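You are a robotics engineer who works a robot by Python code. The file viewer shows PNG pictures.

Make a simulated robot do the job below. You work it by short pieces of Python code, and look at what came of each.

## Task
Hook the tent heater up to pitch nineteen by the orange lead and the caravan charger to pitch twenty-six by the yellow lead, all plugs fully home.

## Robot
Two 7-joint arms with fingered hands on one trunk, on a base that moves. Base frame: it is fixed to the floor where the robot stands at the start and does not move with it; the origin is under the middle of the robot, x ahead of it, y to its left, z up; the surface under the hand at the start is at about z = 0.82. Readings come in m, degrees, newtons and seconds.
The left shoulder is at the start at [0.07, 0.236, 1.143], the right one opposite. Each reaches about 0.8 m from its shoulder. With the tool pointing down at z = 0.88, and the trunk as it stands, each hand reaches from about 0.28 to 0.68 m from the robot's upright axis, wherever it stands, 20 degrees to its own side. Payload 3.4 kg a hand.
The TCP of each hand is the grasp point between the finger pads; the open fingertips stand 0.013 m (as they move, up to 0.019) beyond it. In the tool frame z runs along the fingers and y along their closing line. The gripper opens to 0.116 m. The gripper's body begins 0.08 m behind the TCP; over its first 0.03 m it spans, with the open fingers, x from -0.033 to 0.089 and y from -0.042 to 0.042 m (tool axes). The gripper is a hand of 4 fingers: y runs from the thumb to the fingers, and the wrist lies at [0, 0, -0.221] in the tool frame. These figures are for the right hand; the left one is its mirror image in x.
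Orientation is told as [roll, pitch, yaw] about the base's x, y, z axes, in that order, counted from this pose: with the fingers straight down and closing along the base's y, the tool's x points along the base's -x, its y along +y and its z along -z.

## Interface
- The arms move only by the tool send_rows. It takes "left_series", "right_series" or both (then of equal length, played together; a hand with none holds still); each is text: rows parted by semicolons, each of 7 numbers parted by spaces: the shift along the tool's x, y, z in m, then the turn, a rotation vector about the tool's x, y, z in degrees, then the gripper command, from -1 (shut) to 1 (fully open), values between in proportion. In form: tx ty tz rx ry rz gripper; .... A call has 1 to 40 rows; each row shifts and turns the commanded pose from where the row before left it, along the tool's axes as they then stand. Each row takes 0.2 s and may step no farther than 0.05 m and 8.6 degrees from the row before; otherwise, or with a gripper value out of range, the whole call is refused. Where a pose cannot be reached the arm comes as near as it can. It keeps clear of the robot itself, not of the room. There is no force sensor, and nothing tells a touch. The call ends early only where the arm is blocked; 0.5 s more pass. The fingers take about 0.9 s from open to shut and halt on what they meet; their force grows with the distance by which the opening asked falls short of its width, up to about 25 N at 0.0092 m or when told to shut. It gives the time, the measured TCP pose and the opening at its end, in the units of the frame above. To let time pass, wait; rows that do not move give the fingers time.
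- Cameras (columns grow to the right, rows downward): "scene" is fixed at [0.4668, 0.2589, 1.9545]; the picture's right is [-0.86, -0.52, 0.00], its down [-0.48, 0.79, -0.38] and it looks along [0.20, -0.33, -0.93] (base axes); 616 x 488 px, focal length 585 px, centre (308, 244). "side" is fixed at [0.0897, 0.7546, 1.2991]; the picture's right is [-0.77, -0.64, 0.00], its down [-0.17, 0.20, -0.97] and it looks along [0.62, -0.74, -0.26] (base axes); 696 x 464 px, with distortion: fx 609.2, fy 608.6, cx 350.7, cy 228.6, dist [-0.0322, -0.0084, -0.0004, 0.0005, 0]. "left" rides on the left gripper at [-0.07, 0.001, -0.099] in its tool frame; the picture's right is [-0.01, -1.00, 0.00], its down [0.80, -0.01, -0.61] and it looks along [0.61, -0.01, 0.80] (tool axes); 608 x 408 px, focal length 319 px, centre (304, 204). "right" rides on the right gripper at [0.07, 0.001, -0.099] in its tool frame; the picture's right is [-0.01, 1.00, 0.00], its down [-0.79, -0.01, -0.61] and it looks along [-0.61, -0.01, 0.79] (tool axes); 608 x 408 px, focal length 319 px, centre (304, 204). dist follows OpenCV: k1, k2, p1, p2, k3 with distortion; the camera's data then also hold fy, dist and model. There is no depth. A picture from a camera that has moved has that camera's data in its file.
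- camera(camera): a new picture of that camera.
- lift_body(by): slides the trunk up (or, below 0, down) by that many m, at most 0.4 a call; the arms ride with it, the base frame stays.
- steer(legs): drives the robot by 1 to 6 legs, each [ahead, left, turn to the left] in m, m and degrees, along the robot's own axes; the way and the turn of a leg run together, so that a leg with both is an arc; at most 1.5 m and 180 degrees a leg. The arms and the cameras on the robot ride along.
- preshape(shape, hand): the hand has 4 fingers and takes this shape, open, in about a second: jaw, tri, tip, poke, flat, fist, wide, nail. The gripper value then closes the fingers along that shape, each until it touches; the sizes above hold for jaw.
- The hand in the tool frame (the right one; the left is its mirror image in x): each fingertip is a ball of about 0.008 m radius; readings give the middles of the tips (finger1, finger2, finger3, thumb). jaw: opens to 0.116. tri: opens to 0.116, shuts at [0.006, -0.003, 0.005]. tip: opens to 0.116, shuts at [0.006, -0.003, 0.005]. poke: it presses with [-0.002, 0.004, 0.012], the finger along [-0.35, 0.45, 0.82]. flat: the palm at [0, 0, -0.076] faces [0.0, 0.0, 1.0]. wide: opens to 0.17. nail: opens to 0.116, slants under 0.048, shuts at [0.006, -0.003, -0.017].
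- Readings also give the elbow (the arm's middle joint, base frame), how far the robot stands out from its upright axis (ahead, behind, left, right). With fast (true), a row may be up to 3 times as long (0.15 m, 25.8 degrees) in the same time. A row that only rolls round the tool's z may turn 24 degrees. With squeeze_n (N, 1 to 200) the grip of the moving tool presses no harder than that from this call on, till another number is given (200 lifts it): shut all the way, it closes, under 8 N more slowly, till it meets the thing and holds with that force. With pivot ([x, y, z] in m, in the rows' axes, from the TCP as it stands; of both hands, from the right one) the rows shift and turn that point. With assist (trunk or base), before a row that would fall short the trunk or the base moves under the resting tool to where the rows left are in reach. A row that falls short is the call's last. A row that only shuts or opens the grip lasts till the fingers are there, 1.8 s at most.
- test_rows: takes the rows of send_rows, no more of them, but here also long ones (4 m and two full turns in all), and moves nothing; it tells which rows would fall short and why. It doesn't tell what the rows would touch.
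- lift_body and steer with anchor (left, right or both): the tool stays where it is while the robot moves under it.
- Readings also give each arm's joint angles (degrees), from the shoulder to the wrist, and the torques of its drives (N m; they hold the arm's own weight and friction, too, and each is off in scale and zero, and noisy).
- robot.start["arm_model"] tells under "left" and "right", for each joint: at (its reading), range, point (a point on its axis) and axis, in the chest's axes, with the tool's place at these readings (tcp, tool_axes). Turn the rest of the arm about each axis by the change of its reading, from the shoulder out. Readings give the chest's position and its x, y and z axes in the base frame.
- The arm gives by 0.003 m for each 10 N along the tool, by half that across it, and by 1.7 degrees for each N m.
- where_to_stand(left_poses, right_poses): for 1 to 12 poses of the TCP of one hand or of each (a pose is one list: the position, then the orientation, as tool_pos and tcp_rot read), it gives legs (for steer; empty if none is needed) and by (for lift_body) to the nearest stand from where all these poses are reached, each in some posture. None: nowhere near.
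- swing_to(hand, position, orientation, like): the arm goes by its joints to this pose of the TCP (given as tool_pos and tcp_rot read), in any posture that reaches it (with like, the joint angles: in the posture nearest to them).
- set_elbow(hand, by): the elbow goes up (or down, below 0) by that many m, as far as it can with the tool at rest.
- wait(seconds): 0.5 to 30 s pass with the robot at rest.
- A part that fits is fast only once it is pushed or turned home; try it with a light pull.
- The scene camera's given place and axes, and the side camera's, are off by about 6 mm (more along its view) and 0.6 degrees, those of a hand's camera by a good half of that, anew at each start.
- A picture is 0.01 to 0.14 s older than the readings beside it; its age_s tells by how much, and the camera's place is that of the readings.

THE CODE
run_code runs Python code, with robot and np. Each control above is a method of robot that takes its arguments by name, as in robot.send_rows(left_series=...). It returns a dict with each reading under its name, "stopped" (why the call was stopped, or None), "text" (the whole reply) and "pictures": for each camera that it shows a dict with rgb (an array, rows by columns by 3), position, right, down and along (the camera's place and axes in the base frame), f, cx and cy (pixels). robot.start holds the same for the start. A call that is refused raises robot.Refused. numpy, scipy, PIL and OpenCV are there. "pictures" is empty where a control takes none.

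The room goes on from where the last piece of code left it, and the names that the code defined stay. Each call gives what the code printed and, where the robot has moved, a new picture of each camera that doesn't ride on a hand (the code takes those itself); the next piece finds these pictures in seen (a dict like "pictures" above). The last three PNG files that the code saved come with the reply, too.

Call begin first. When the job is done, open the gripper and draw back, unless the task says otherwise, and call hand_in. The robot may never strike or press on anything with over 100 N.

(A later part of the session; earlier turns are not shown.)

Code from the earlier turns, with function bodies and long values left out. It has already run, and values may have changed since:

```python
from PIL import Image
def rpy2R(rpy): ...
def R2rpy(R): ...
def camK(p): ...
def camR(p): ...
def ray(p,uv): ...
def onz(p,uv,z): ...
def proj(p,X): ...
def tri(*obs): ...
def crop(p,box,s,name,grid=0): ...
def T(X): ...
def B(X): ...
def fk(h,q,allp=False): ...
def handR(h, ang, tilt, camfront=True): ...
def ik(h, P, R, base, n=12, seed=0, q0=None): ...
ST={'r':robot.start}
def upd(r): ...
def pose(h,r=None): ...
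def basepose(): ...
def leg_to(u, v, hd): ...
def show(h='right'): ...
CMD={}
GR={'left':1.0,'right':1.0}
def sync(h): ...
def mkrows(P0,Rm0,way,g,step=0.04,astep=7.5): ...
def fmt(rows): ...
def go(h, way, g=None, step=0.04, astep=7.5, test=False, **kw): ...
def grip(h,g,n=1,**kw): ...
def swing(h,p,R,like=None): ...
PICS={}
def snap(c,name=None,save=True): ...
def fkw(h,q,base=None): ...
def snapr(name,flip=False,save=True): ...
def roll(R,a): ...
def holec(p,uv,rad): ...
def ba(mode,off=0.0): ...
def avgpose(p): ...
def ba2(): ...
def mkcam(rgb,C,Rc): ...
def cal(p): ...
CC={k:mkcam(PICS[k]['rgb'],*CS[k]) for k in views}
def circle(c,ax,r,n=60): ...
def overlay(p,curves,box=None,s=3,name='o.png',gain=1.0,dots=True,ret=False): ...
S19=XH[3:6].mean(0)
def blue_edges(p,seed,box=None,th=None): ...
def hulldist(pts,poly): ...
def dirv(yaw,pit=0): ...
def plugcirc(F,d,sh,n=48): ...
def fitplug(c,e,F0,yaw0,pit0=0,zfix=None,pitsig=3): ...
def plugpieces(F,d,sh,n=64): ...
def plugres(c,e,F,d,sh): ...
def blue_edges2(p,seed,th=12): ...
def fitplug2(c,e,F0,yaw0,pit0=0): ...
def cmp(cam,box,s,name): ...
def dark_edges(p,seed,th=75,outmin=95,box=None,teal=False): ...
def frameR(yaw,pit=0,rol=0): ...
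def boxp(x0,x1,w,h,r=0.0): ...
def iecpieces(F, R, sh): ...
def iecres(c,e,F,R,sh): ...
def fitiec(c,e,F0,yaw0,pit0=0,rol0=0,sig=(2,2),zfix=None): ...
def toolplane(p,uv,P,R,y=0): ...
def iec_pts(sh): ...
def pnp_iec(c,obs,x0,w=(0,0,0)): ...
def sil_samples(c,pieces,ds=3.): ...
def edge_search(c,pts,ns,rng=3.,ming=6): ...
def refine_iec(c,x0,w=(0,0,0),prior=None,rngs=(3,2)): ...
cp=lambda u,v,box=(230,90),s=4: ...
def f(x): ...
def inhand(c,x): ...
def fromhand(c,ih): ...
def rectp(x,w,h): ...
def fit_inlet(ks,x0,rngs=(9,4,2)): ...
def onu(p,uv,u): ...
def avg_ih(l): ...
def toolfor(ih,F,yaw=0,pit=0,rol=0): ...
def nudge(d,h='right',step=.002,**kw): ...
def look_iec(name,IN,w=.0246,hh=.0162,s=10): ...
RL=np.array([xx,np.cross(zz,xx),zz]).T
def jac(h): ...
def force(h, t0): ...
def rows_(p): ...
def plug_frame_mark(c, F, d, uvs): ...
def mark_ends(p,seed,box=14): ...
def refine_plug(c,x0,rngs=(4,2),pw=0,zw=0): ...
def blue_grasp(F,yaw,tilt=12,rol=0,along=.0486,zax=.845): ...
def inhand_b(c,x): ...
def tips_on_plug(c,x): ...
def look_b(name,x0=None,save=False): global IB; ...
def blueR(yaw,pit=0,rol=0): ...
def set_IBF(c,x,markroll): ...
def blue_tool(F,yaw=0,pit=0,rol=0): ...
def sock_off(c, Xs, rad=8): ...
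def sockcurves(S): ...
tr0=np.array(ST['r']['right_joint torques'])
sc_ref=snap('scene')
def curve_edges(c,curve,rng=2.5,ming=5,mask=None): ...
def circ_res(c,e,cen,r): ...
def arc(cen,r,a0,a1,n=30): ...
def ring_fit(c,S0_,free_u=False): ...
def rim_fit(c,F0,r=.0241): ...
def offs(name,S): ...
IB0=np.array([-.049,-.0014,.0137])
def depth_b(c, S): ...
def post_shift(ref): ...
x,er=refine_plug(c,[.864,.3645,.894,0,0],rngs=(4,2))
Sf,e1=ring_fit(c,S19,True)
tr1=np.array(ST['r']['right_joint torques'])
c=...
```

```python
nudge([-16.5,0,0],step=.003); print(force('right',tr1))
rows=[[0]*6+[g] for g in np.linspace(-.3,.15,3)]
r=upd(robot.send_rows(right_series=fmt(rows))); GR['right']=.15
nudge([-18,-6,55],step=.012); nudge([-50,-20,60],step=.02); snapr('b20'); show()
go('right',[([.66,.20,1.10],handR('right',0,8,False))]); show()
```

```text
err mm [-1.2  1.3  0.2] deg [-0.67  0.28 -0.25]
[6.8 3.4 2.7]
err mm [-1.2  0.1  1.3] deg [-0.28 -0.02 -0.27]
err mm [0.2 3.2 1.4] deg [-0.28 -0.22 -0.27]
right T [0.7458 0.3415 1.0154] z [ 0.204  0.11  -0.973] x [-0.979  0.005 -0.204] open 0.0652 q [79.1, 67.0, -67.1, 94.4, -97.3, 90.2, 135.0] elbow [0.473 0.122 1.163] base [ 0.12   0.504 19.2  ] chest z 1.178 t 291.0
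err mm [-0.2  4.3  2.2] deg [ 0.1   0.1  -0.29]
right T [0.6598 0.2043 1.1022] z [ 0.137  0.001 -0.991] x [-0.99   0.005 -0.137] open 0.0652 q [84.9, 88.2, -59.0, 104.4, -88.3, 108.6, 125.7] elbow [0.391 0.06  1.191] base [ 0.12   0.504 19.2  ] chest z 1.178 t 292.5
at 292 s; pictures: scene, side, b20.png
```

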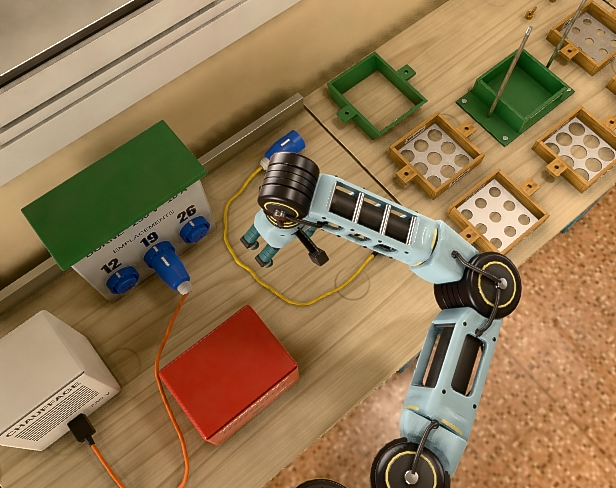

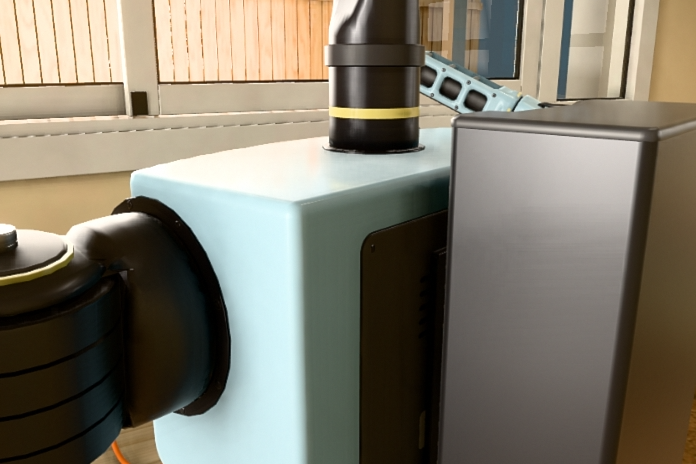

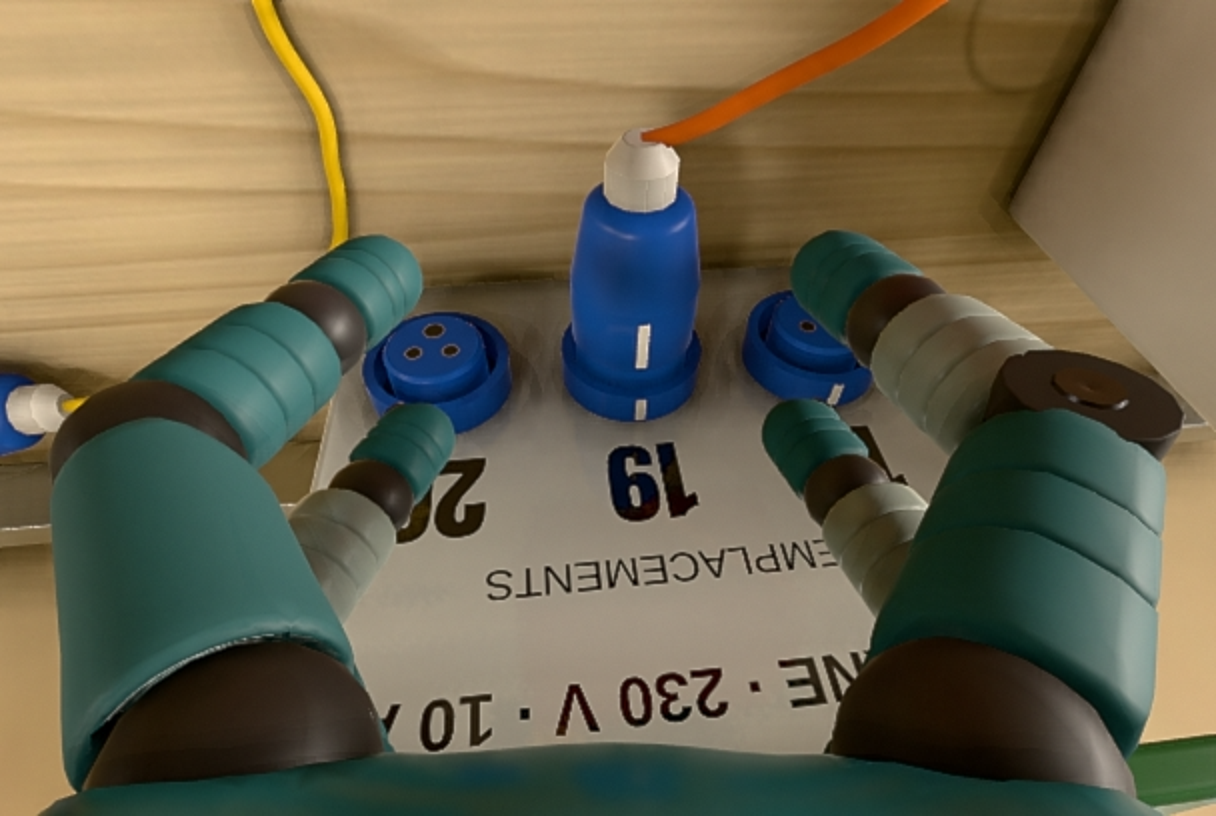

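```python
print(T(onz(seen['scene'],(396,232),.838)),T(onz(seen['scene'],(376,255),.835)))
for bs in [(.06,.48,0,1.16),(.0,.50,0,1.16),(.03,.46,0,1.14)]:
    print(bs)
    for p_,a in [([.605,.0,.838],-70),([.52,.15,.9],-30),([.43,.395,.866],0),([.47,.395,.866],0)]:
        print('  ',ik('right',B(p_),handR('right',a,11,False),bs,n=1,q0=np.array([80,60,-90,90,-100,80,150])),ik('right',B(p_),handR('right',a,11,False),bs,n=1,q0=np.array([80,60,-90,90,80,-80,-30])))
    print('  L',ik('left',B([.60,.41,.96]),RL,bs,n=1,q0=np.array([91,12,-81,54,-87,50,-11])))
```

```text
[ 0.6128 -0.0447  0.838 ] [0.6011 0.0206 0.835 ]
(0.06, 0.48, 0, 1.16)
   [(3.0, array([  68.,   57.,  -75.,   65., -110.,   80.,  169.]), array([0.29, 0.03, 1.1 ]))] [(37.0, array([ 71.,  57., -80.,  65.,  72., -78., -10.]), array([0.29, 0.03, 1.11]))]
   [(10.0, array([  71.,   72.,  -77.,  113., -107.,   85.,  162.]), array([ 0.24, -0.01,  1.13]))] [(31.0, array([ 77.,  72., -83., 113.,  74., -83., -18.]), array([ 0.24, -0.01,  1.14]))]
   [(0.0, array([  58.,   38.,  -75.,  127., -125.,   98.,  172.]), array([0.33, 0.1 , 1.04]))] [(17.0, array([  85.,   38., -101.,  127.,   67.,  -81.,    1.]), array([0.36, 0.1 , 1.14]))]
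   [(2.0, array([  69.,   37.,  -83.,  119., -118.,   90.,  170.]), array([0.35, 0.1 , 1.08]))] [(25.0, array([ 84.,  37., -99., 119.,  69., -80.,  -6.]), array([0.36, 0.1 , 1.13]))]
  L [(40.0, array([  78.,   28.,  -86.,  101., -124.,   46.,   32.]), array([0.38, 0.82, 1.11]))]
(0.0, 0.5, 0, 1.16)
   [(17.0, array([ 78.,  33., -87.,  19., -99.,  73., 148.]), array([0.31, 0.14, 1.11]))] [(17.0, array([ 74.,  32., -65.,  19.,  61., -76., -33.]), array([0.31, 0.14, 1.1 ]))]
   [(18.0, array([  79.,   64.,  -84.,   96., -105.,   82.,  154.]), array([0.21, 0.03, 1.14]))] [(33.0, array([ 80.,  64., -85.,  96.,  75., -82., -26.]), array([0.21, 0.03, 1.14]))]
   [(7.0, array([  71.,   40.,  -84.,  116., -116.,   87.,  165.]), array([0.28, 0.11, 1.09]))] [(28.0, array([ 83.,  40., -97., 116.,  69., -80., -11.]), array([0.29, 0.11, 1.13]))]
   [(12.0, array([  75.,   37.,  -87.,  107., -113.,   84.,  160.]), array([0.3 , 0.12, 1.1 ]))] [(36.0, array([ 82.,  37., -95., 107.,  71., -79., -18.]), array([0.3 , 0.12, 1.13]))]
  L [(42.0, array([  81.,   19.,  -88.,   82., -113.,   41.,   20.]), array([0.33, 0.8 , 1.12]))]
(0.03, 0.46, 0, 1.14)
   [(3.0, array([  76.,   50.,  -82.,   58., -107.,   80.,  169.]), array([0.29, 0.03, 1.1 ]))] [(35.0, array([ 76.,  50., -82.,  58.,  73., -80., -11.]), array([0.29, 0.03, 1.1 ]))]
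   [(9.0, array([  82.,   65.,  -85.,  107., -104.,   86.,  163.]), array([ 0.24, -0.01,  1.12]))] [(30.0, array([ 85.,  65., -89., 107.,  77., -85., -17.]), array([ 0.24, -0.01,  1.13]))]
   [(0.0, array([  67.,   33.,  -79.,  119., -118.,   96.,  172.]), array([0.33, 0.1 , 1.05]))] [(25.0, array([  90.,   33., -101.,  119.,   74.,  -80.,   -2.]), array([0.34, 0.1 , 1.13]))]
   [(3.0, array([  79.,   32.,  -89.,  111., -111.,   87.,  169.]), array([0.34, 0.1 , 1.09]))] [(33.0, array([ 88.,  32., -99., 111.,  74., -80.,  -9.]), array([0.35, 0.11, 1.13]))]
  L [(48.0, array([  81.,   29.,  -85.,   96., -115.,   45.,   23.]), array([0.35, 0.81, 1.1 ]))]
at 292 s; pictures: none, as the robot has not moved
```

```python
L=leg_to(.03,.47,0); r=upd(robot.steer(legs=L)); sync('right');sync('left');show();show('left')
bs=(*basepose(),ST['r']['chest position'][2])
Rf=handR('right',-40,15,False); o=ik('right',B([.50,.05,1.10]),Rf,bs,n=1,q0=np.array([90,60,-85,90,90,-90,-20])); print(o)
swing('right',[.50,.05,1.10],Rf,like=o[0][1])
```

```text
right T [0.4389 0.0072 1.1007] z [ 0.129 -0.052 -0.99 ] x [-0.933  0.332 -0.139] open 0.0652 q [84.9, 87.9, -58.9, 104.5, -88.8, 108.9, 125.9] elbow [ 0.142 -0.039  1.188] base [0.033 0.471 0.2  ] chest z 1.1779 t 295.0
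left T [0.4361 0.6989 1.2395] z [ 0.476 -0.581 -0.66 ] x [-0.774 -0.633  0.   ] open 0.0932 q [95.9, 86.2, -52.3, 121.9, -58.2, 77.0, -5.2] elbow [0.14  0.978 1.199] base [0.033 0.471 0.2  ] chest z 1.1779 t 295.0
[(13.0, array([ 112.,   76.,  -92.,  102.,   86., -102.,  -26.]), array([ 0.19, -0.02,  1.21]))]
right T [0.5001 0.0501 1.1001] z [ 0.196 -0.164 -0.967] x [-0.741  0.621 -0.255] open 0.066 q [108.7, 76.3, -87.0, 103.0, 85.2, -103.6, -25.3] elbow [ 0.191 -0.027  1.208] base [0.033 0.471 0.2  ] chest z 1.1775 t 299.5
at 299 s; pictures: scene, side
```

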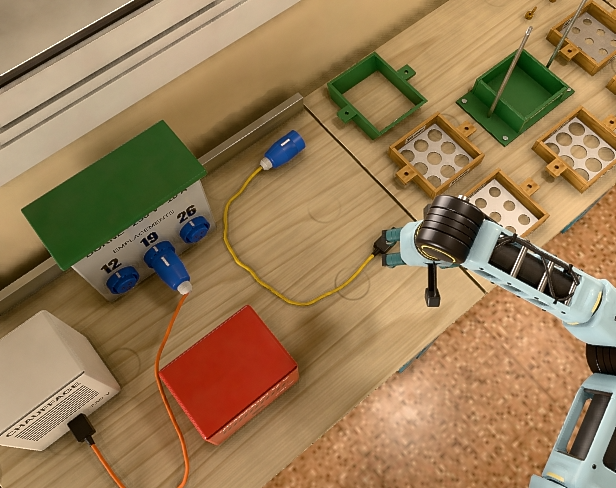

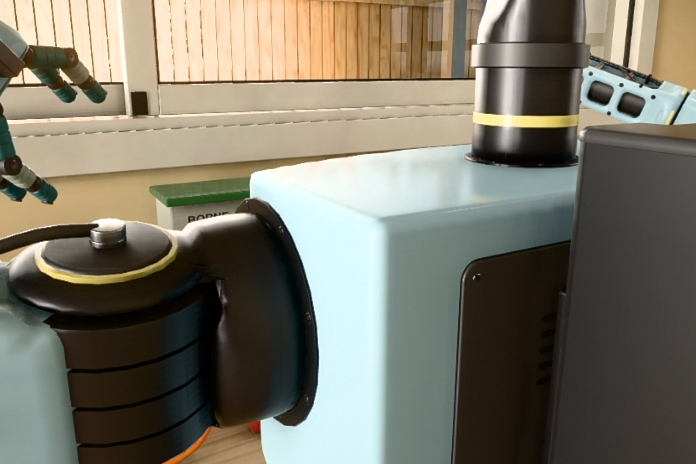

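```python
Rc_=handR('right',0,11,False)
way=[([.45,.25,1.05],handR('right',-10,11,False)),([.445,.393,.97],Rc_)]
print(go('right',way,test=True)); go('right',way,g=.6); snapr('c1')
for n,p_ in [('c2',[.43,.425,.87]),('c3',[.43,.36,.87]),('c4',[.455,.393,.88])]:
    go('right',[(p_,Rc_)],step=.025); snapr(n,save=(n=='c4'))
show()
for k in ['c1','c2','c3','c4']: CC[k]=cal(PICS[k])
ims=[]
for k in ['c1','c2','c3','c4']:
    u,v=proj(CC[k],B([.511,.393,.858])).astype(int); ims.append(overlay(CC[k],[rectp([.511,.393,.858,0],.0246,.0162)],(u-40,v-35,u+40,v+35),5,gain=1.3,ret=True))
Image.fromarray(np.hstack(ims)).save('o.png')
```

```text
every row is in reach
right fingertips at the last pose, as now bent (base frame): [[0.55, 0.261, 0.96], [0.585, 0.249, 0.968], [0.557, 0.172, 0.968], [0.522, 0.184, 0.962]]
err mm [ 1.  -0.3 -2. ] deg [ 0.1  -0.2   0.02]
err mm [ 1.5 -1.2 -3.1] deg [ 0.  -0.2 -0. ]
err mm [ 0.9 -0.  -0.9] deg [ 0.1  -0.2   0.02]
err mm [ 1.6  0.9 -1.8] deg [-0.  -0.1  0. ]
right T [0.4566 0.3939 0.8782] z [ 0.193 -0.    -0.981] x [-0.981  0.    -0.193] open 0.0909 q [87.2, 34.6, -102.4, 115.6, 70.3, -77.2, -5.3] elbow [0.342 0.101 1.161] base [0.033 0.471 0.2  ] chest z 1.1797 t 306.3
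at 306 s; pictures: scene, side, c1.png, c4.png, o.png
```

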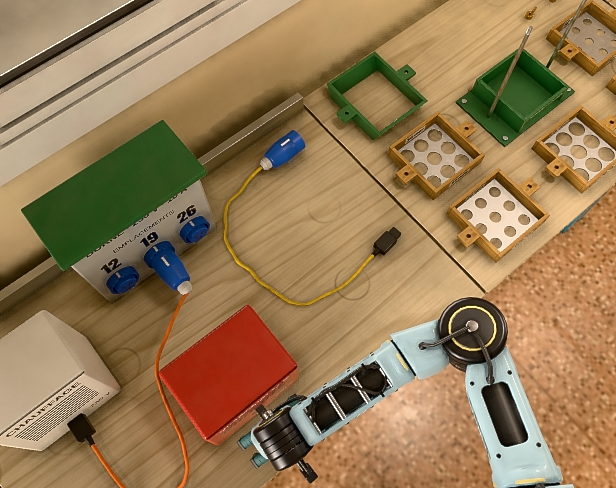

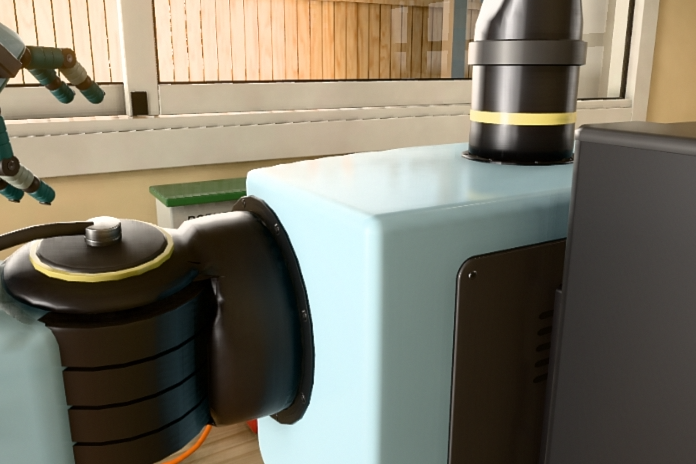

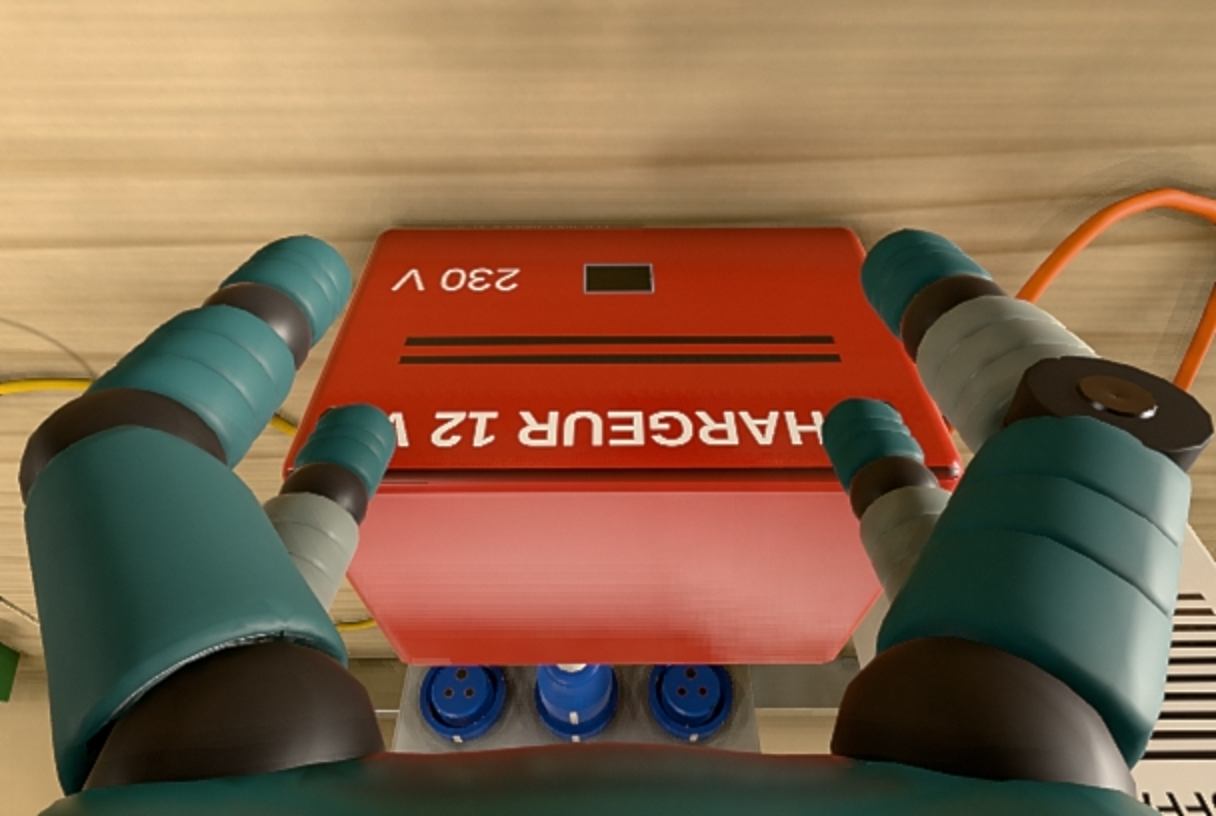

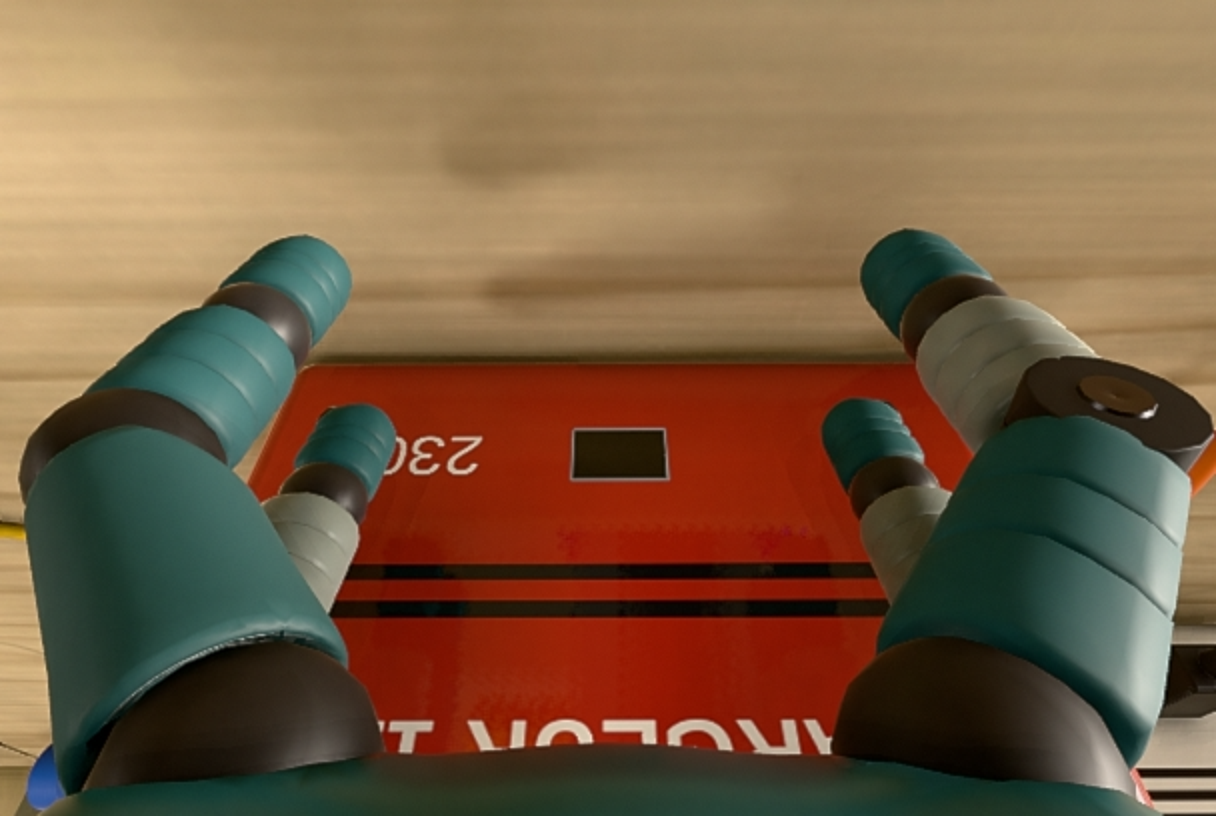

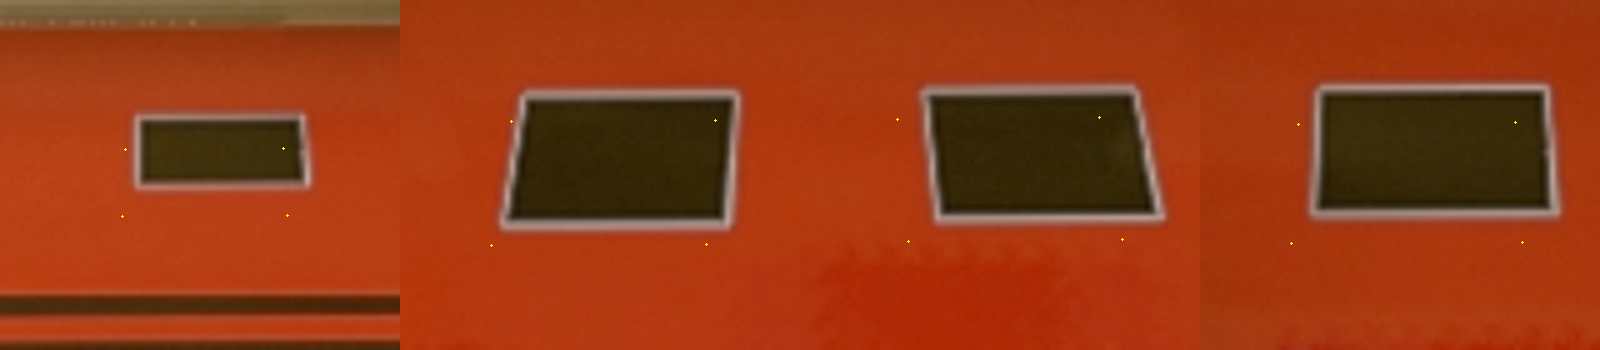

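```python
cen={}
for k,(a,b) in zip(['c1','c2','c3','c4'],[(221,151),(621-400,159),(1043-800,156),(1434-1200,151)]):
    u,v=proj(CC[k],B([.511,.393,.858])).astype(int); cen[k]=cp(a,b,(u-40,v-35),5)
X,e=tri(*[(CC[k],cen[k]) for k in cen]); print(T(X),e)
xc=fit_inlet(['c1','c2','c3','c4'],[*T(X),0,.0243,.016],rngs=(1.2,1.))
c=CC['c1']; print([onu(c,uv,xc[0]) for uv in [(200.5,179.5),(419.5,178.8)]]); c=CC['c4']; print([onu(c,uv,xc[0]) for uv in [(180,285.7),(435,284.7)]])
INC=xc[:3].copy()
way=[([.44,.39,.97],None),([.50,.17,.98],handR('right',-30,11,False)),([.59,.02,.91],handR('right',-75,9,False))]
print(go('right',way,test=True)); go('right',way,g=0); show(); snapr('y1')
```

```text
[0.5042 0.3958 0.8591] [array([ 0.5, -0.3]), array([0.2, 0.2]), array([-0.6,  0.1]), array([-0.3,  0.1])]
[ 0.504   0.3957  0.859  -0.3405  0.024   0.0156] [[0.5, -0.3, -0.0], [0.1, 0.2, -0.1], [-0.0, -0.0, -0.2], [-0.5, 0.1, 0.3]] 0.02744172625433805
[array([0.504, 0.324, 0.902]), array([0.504 , 0.4669, 0.903 ])]
[array([0.504 , 0.3358, 0.8928]), array([0.504 , 0.4532, 0.893 ])]
every row is in reach
right fingertips at the last pose, as now bent (base frame): [[0.616, -0.17, 0.902], [0.613, -0.208, 0.908], [0.505, -0.198, 0.908], [0.509, -0.161, 0.903]]
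err mm [ 0.2 -0.5 -0.6] deg [-0.02 -0.31 -0.05]
right T [0.5902 0.0195 0.9094] z [ 0.046 -0.151 -0.987] x [-0.254  0.954 -0.158] open 0.0572 q [88.9, 56.9, -97.8, 68.3, 83.5, -80.8, -2.2] elbow [0.276 0.022 1.173] base [0.033 0.471 0.2  ] chest z 1.1802 t 310.4
at 310 s; pictures: scene, side, y1.png
```

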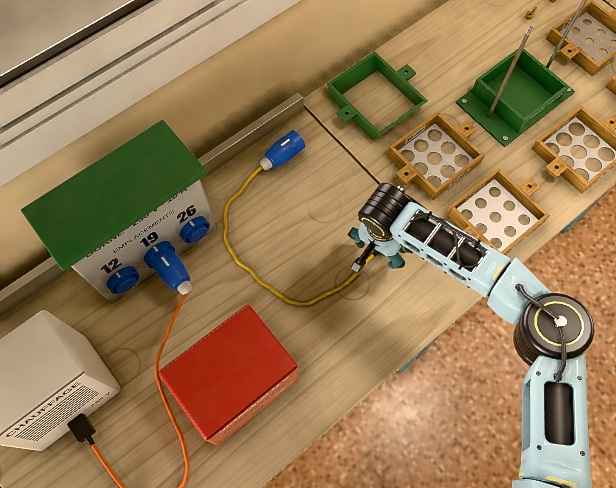

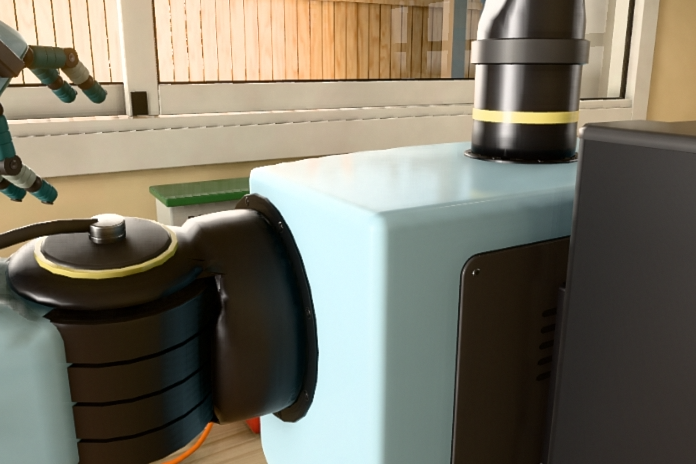

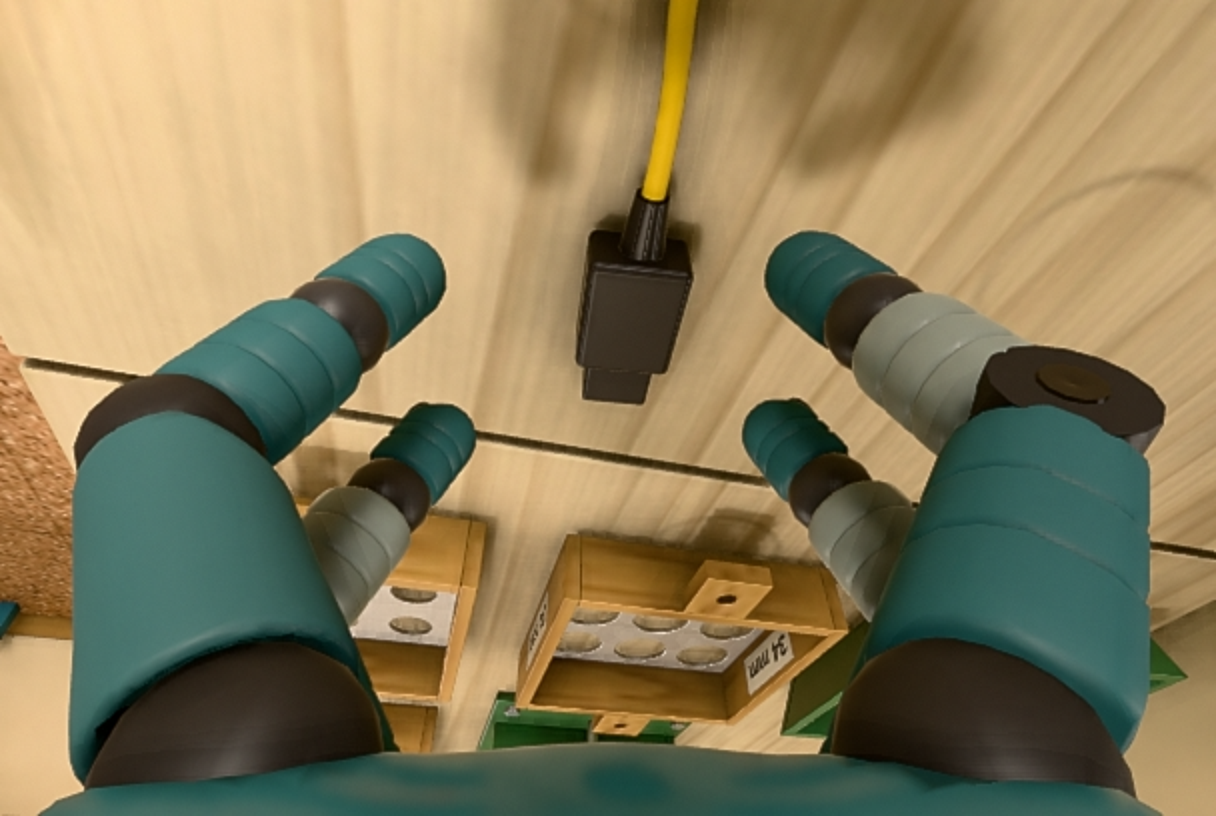

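```python
c=cal(PICS['y1']); h2=lambda u,v:(u/2-.25,v/2-.25)
x,er=pnp_iec(c,dict(rr=h2(592,263),rl=h2(692,276),fr=h2(577,363),fl=h2(667,373),nr=h2(584,398),nl=h2(644,404)),[.61,-.04,.8295,-82,0,0],(1,1,1)); print(x,er)
x,er,e=refine_iec(c,x,(1,2,2),prior=[0,0,.8295,0,0,0]); print(x,er); xy=x
Ry=handR('right',x[3],9,False); G=x[:3]-.0335*T(dirv(x[3])); G[2]=.8378; print(G)
go('right',[(G+[0,0,.03],Ry)],step=.015,g=-.1); snapr('y2',save=False); c=cal(PICS['y2'])
x,er,e=refine_iec(c,xy,(0,2,2),rngs=(5,3,2)); print(x,er,'tool-cmd',T(c['tool'][0])-T(CMD['right'][0]))
```

```text
[  0.611   -0.0404   0.8295 -83.1756  -0.4732   0.4299] 0.45868668655135925
[  0.6104  -0.0405   0.8305 -83.4029  -0.4998  -0.324 ] 0.21456289523823102
[ 0.6065 -0.0072  0.8378]
err mm [-0.6  0.8  2.1] deg [-0.05 -0.4  -0.03]
[  0.6106  -0.0394   0.8309 -83.3819  -1.3226  -0.2321] 0.2281856066202792 tool-cmd [-0.0001 -0.0001  0.0013]
at 312 s; pictures: scene, side
```

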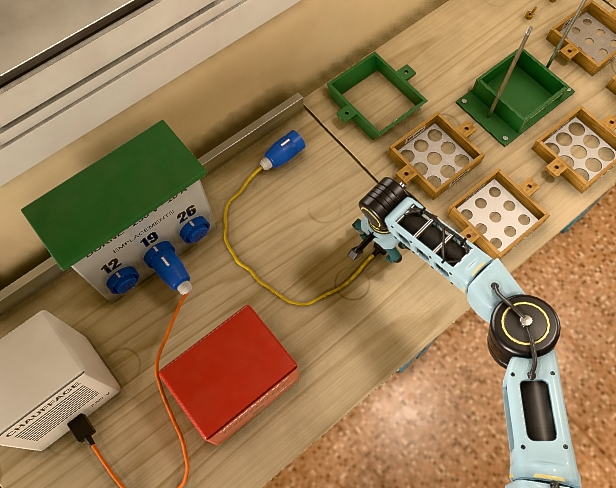

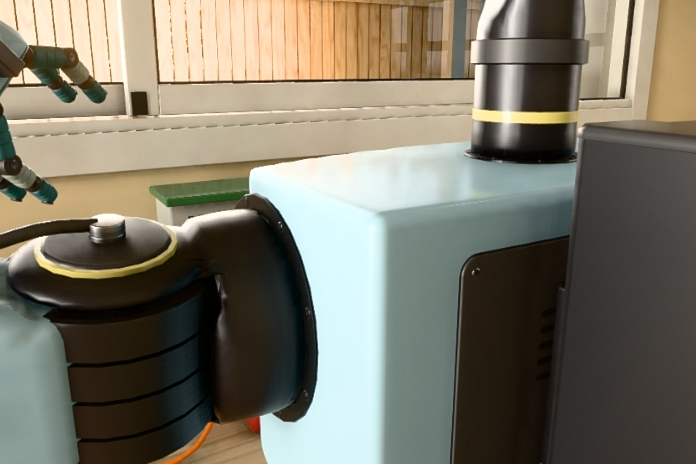

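```python
G=np.array([.6105,-.040,.83])-.0340*T(dirv(-83.4)); G[2]=.8372
go('right',[(G,Ry)],step=.008); snapr('y3',save=False); c=cal(PICS['y3'])
x,er,e=refine_iec(c,x,(0,2,2),rngs=(4,2)); 
def tips_iec(c,x):
    P,R=c['tool']; return (((np.array(ST['r']['right_fingertips'])@R.T+P-B(x[:3]))@frameR(*x[3:6]))*1000).round(1).tolist()
print(x,er,tips_iec(c,x))
grip('right',-.38,1); grip('right',-1,2,squeeze_n=22); snapr('y4'); c=cal(PICS['y4'])
x,er,e=refine_iec(c,x,(0,.3,.3),rngs=(4,2)); print(x,er,tips_iec(c,x)); IH=inhand(c,x)
```

```text
err mm [ 1.  -0.1 -0.2] deg [-0.19 -0.12 -0.08]
[  0.6107  -0.0395   0.8306 -83.3792  -0.8436  -0.2211] 0.2273519398649455 [[-51.2, 34.4, -2.2], [-13.4, 34.5, 5.2], [-12.9, -33.2, 4.2], [-51.0, -33.5, -2.2]]
opening 0.0369 [[0.0187, 0.0249, 0.0044], [-0.0193, 0.0273, 0.0049], [-0.0183, -0.027, 0.0049], [0.019, -0.0257, 0.0037]]
opening 0.0164 [[0.019, 0.0114, 0.0035], [-0.0186, 0.021, 0.0042], [-0.0188, -0.0195, 0.0046], [0.0196, -0.0102, 0.0039]]
[  0.6116  -0.0392   0.8306 -82.7771  -1.6237  -0.6364] 0.5236398720956004 [[-50.5, 11.4, -1.8], [-13.4, 20.5, 4.7], [-13.5, -20.0, 3.8], [-51.3, -10.2, -2.6]]
at 317 s; pictures: scene, side, y4.png
```

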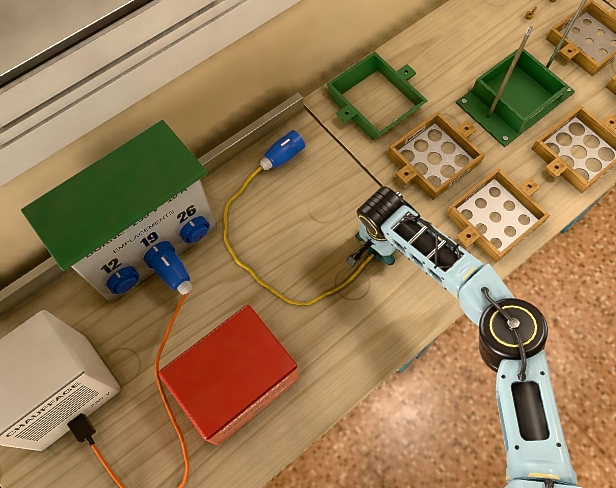

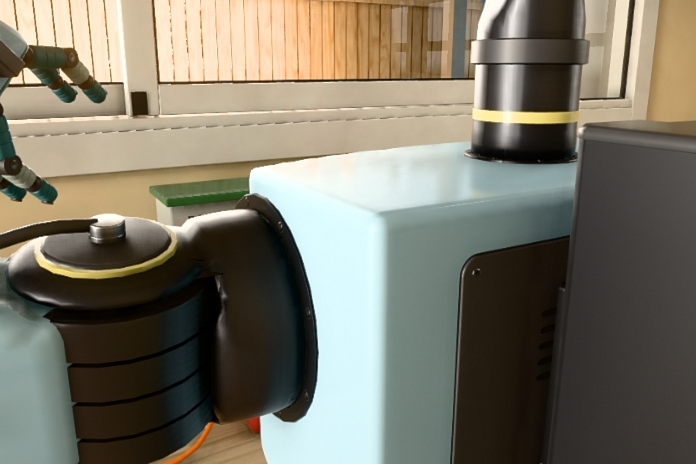

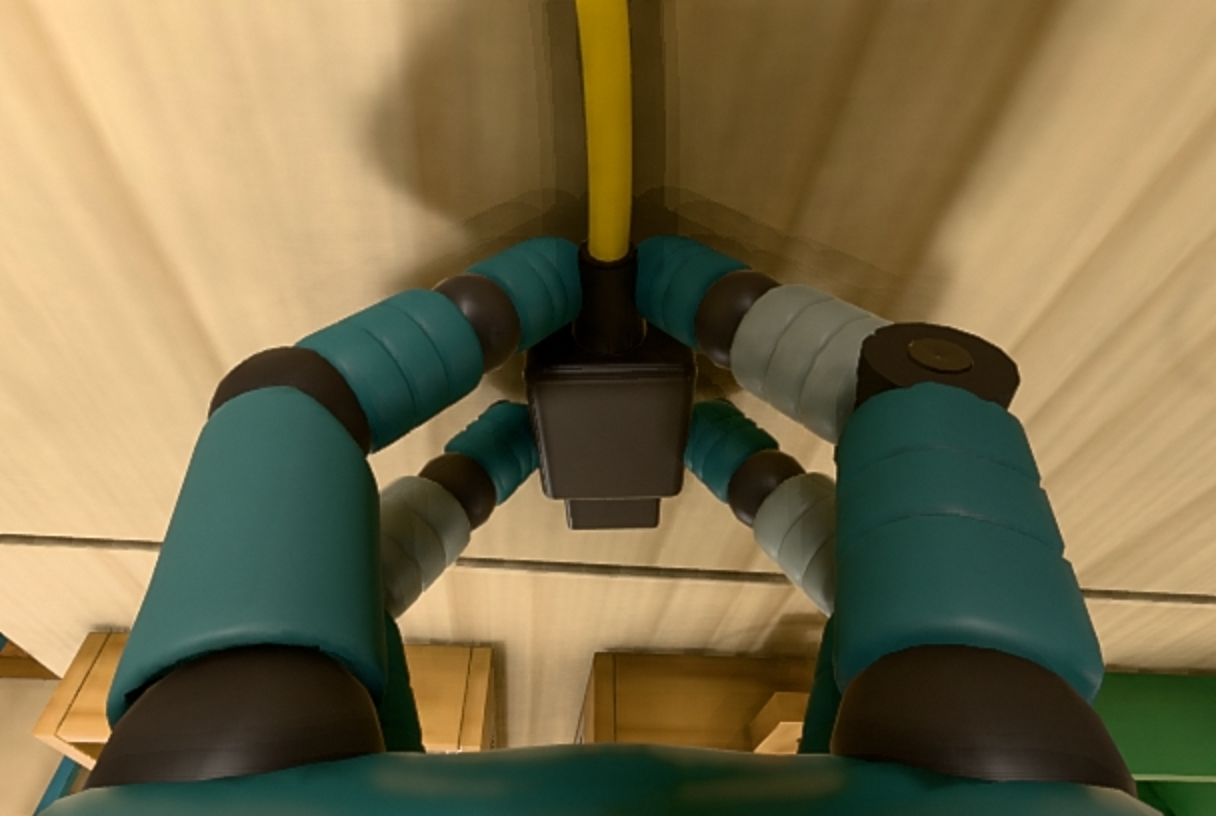

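```python
go('right',[(G+[0,0,.03],Ry)],step=.01); snapr('y5',save=False); c=cal(PICS['y5'])
x,er,e=refine_iec(c,fromhand(c,IH),(0,.3,.3),rngs=(4,2)); print(x,er,tips_iec(c,x))
way=[([.57,.03,.97],handR('right',-80,9,False)),([.53,.08,1.10],handR('right',-75,9,False))]
print(go('right',way,test=True)); go('right',way,step=.02,astep=5); show(); snapr('y6')
```

```text
err mm [ 1.4 -0.1 -1. ] deg [-0.18 -0.22  0.03]
[  0.6127  -0.039    0.86   -83.0358  -2.3052  -0.5047] 0.297446493265781 [[-50.5, 11.2, -2.6], [-13.4, 20.5, 4.4], [-13.4, -20.0, 3.5], [-51.1, -10.4, -3.4]]
every row is in reach
right fingertips at the last pose, as now bent (base frame): [[0.537, -0.089, 1.093], [0.544, -0.127, 1.099], [0.503, -0.124, 1.099], [0.516, -0.087, 1.093]]
err mm [-0.2  1.4 -1.9] deg [ 0.27 -0.23  0.05]
right T [0.5298 0.0814 1.0981] z [ 0.045 -0.146 -0.988] x [-0.256  0.955 -0.153] open 0.0169 q [110.2, 62.3, -91.8, 88.5, 89.9, -107.7, 9.8] elbow [0.248 0.005 1.229] base [0.033 0.471 0.2  ] chest z 1.1765 t 320.9
at 321 s; pictures: scene, side, y6.png
```

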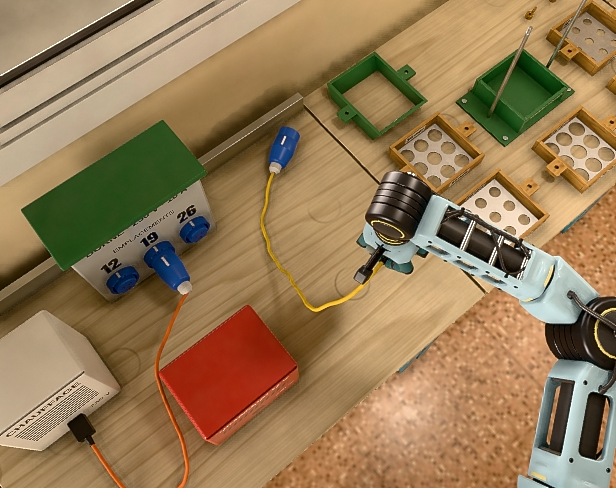

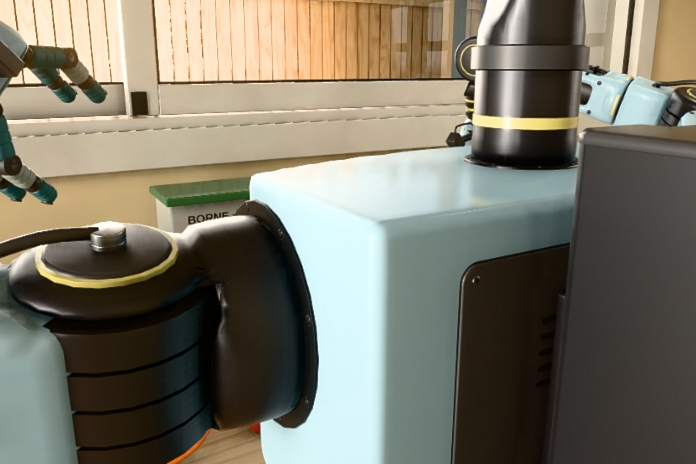

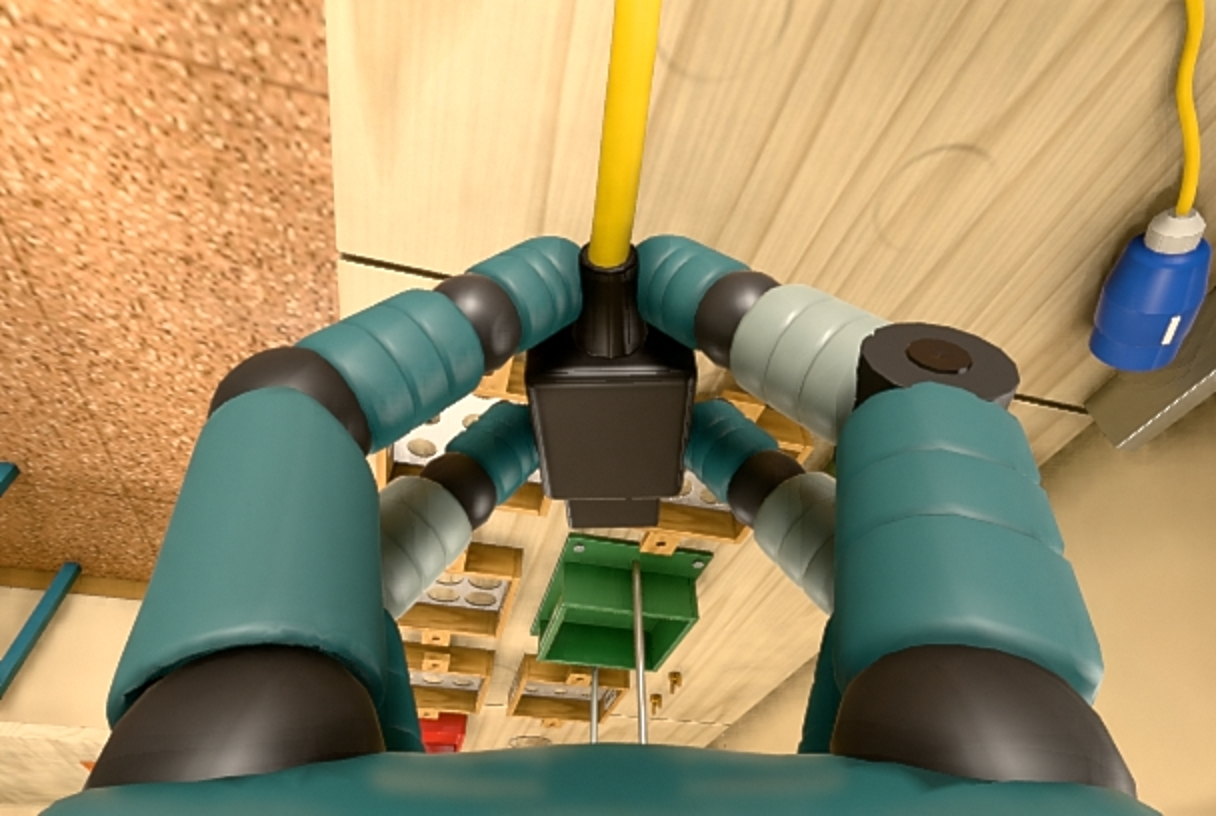

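```python
go('right',[([.61,.07,1.08],handR('right',-70,9,False))],step=.02)
r=upd(robot.lift_body(by=0.20)); sync('right'); sync('left'); show()
way=[([.665,.07,1.30],handR('right',-60,9,False))]
print(go('right',way,test=True)); go('right',way,step=.015,astep=5); show(); snapr('y7')
```

```text
err mm [-1.9  0.2 -0.9] deg [0.  0.  0.1]
right T [0.6086 0.07   1.2782] z [ 0.055 -0.152 -0.987] x [-0.338  0.927 -0.162] open 0.0168 q [105.6, 48.3, -93.3, 63.7, 86.3, -101.0, -6.1] elbow [0.302 0.05  1.432] base [0.033 0.471 0.2  ] chest z 1.3791 t 325.6
every row is in reach
right fingertips at the last pose, as now bent (base frame): [[0.655, -0.142, 1.295], [0.672, -0.177, 1.3], [0.632, -0.185, 1.3], [0.635, -0.146, 1.295]]
err mm [2.3 0.  1.3] deg [ 0.4   0.11 -0.08]
right T [0.6673 0.07   1.3013] z [ 0.076 -0.129 -0.989] x [-0.493  0.857 -0.15 ] open 0.0168 q [105.3, 26.0, -92.4, 23.0, 84.2, -99.3, -34.2] elbow [0.353 0.137 1.449] base [0.033 0.471 0.2  ] chest z 1.3791 t 327.3
at 327 s; pictures: scene, side, y7.png
```

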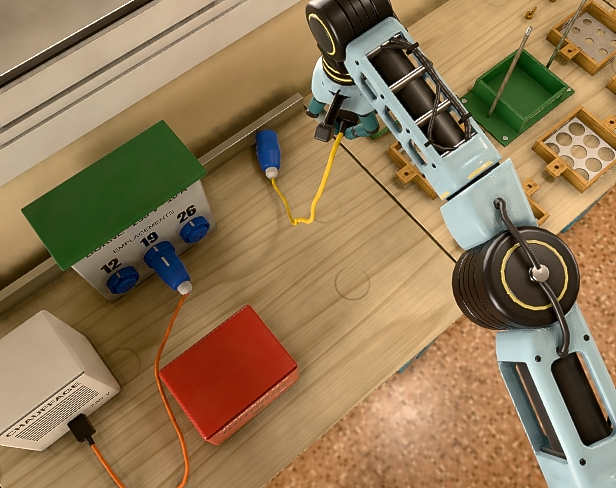

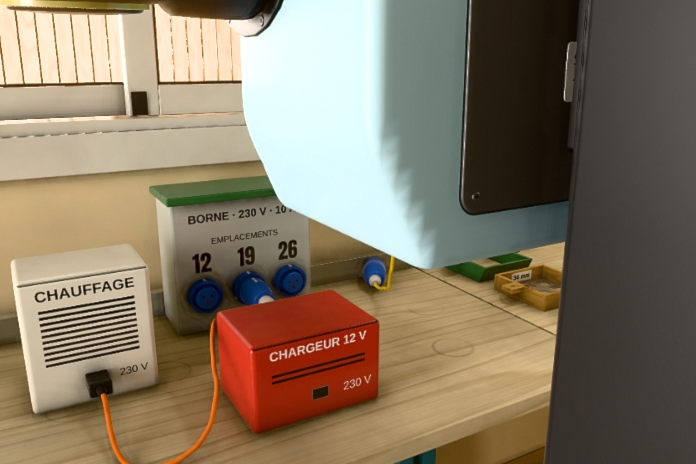

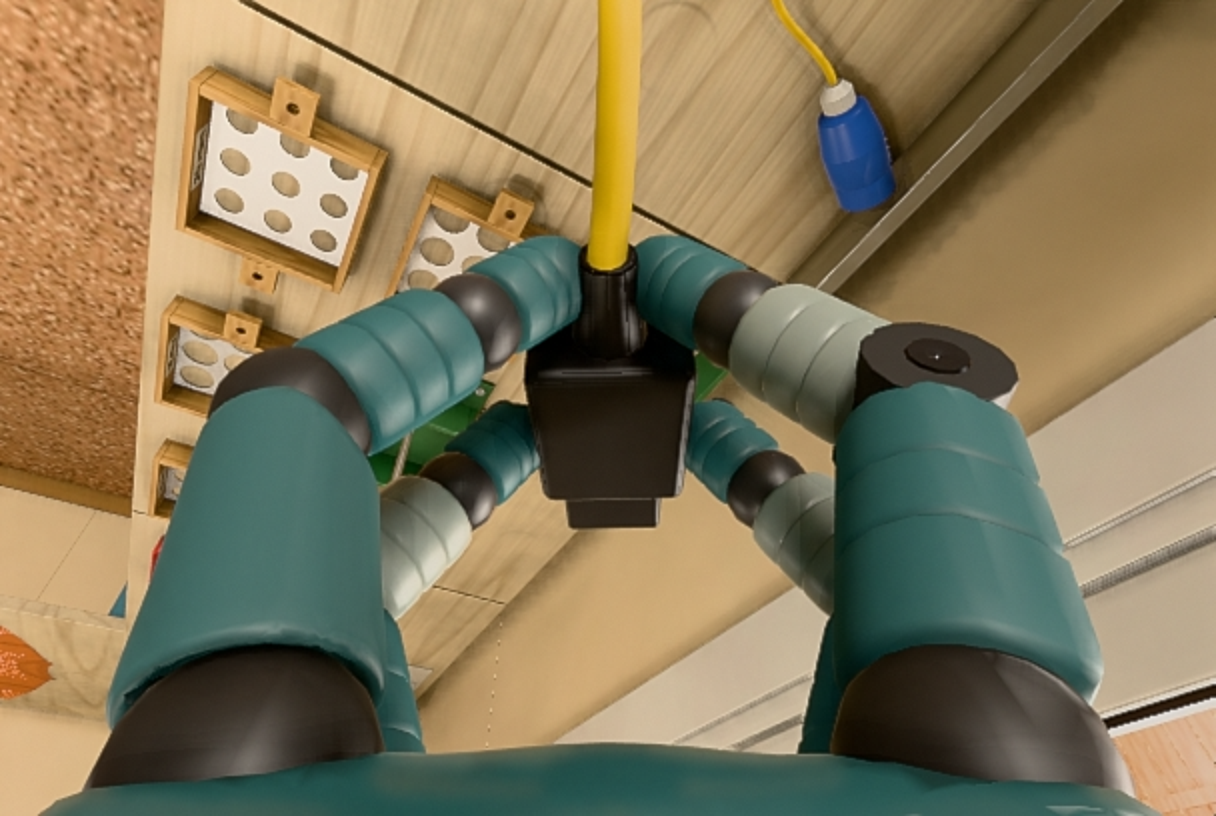

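```python
c=cal(PICS['y7']); sp=seen['scene']; sdd=seen['side']
crop(sp,(240,100,380,240),7,'a.png',10); crop(sdd,(350,240,420,310),10,'b.png',10); crop(c,(380,0,470,120),7,'c.png',10)
P,R=c['tool']; n=R[:,1]
for uv in [(341,137),(334,152),(328,170),(320,190),(313,207)]:
    o,v=ray(sp,uv); X=o+v*((P-o)@n)/(v@n); print(uv,T(X),proj(c,X))
```

```text
(341, 137) [0.6429 0.1122 1.3151] [302.6508  86.7359]
(334, 152) [0.6298 0.135  1.3192] [301.1205 -49.6991]
(328, 170) [0.6196 0.1528 1.3073] [ 299.5015 -233.7972]
(320, 190) [0.6055 0.1773 1.3034] [ 294.6799 -720.7025]
(313, 207) [0.5934 0.1984 1.3016] [  280.0557 -2184.5282]
at 327 s; pictures: a.png, b.png, c.png
```

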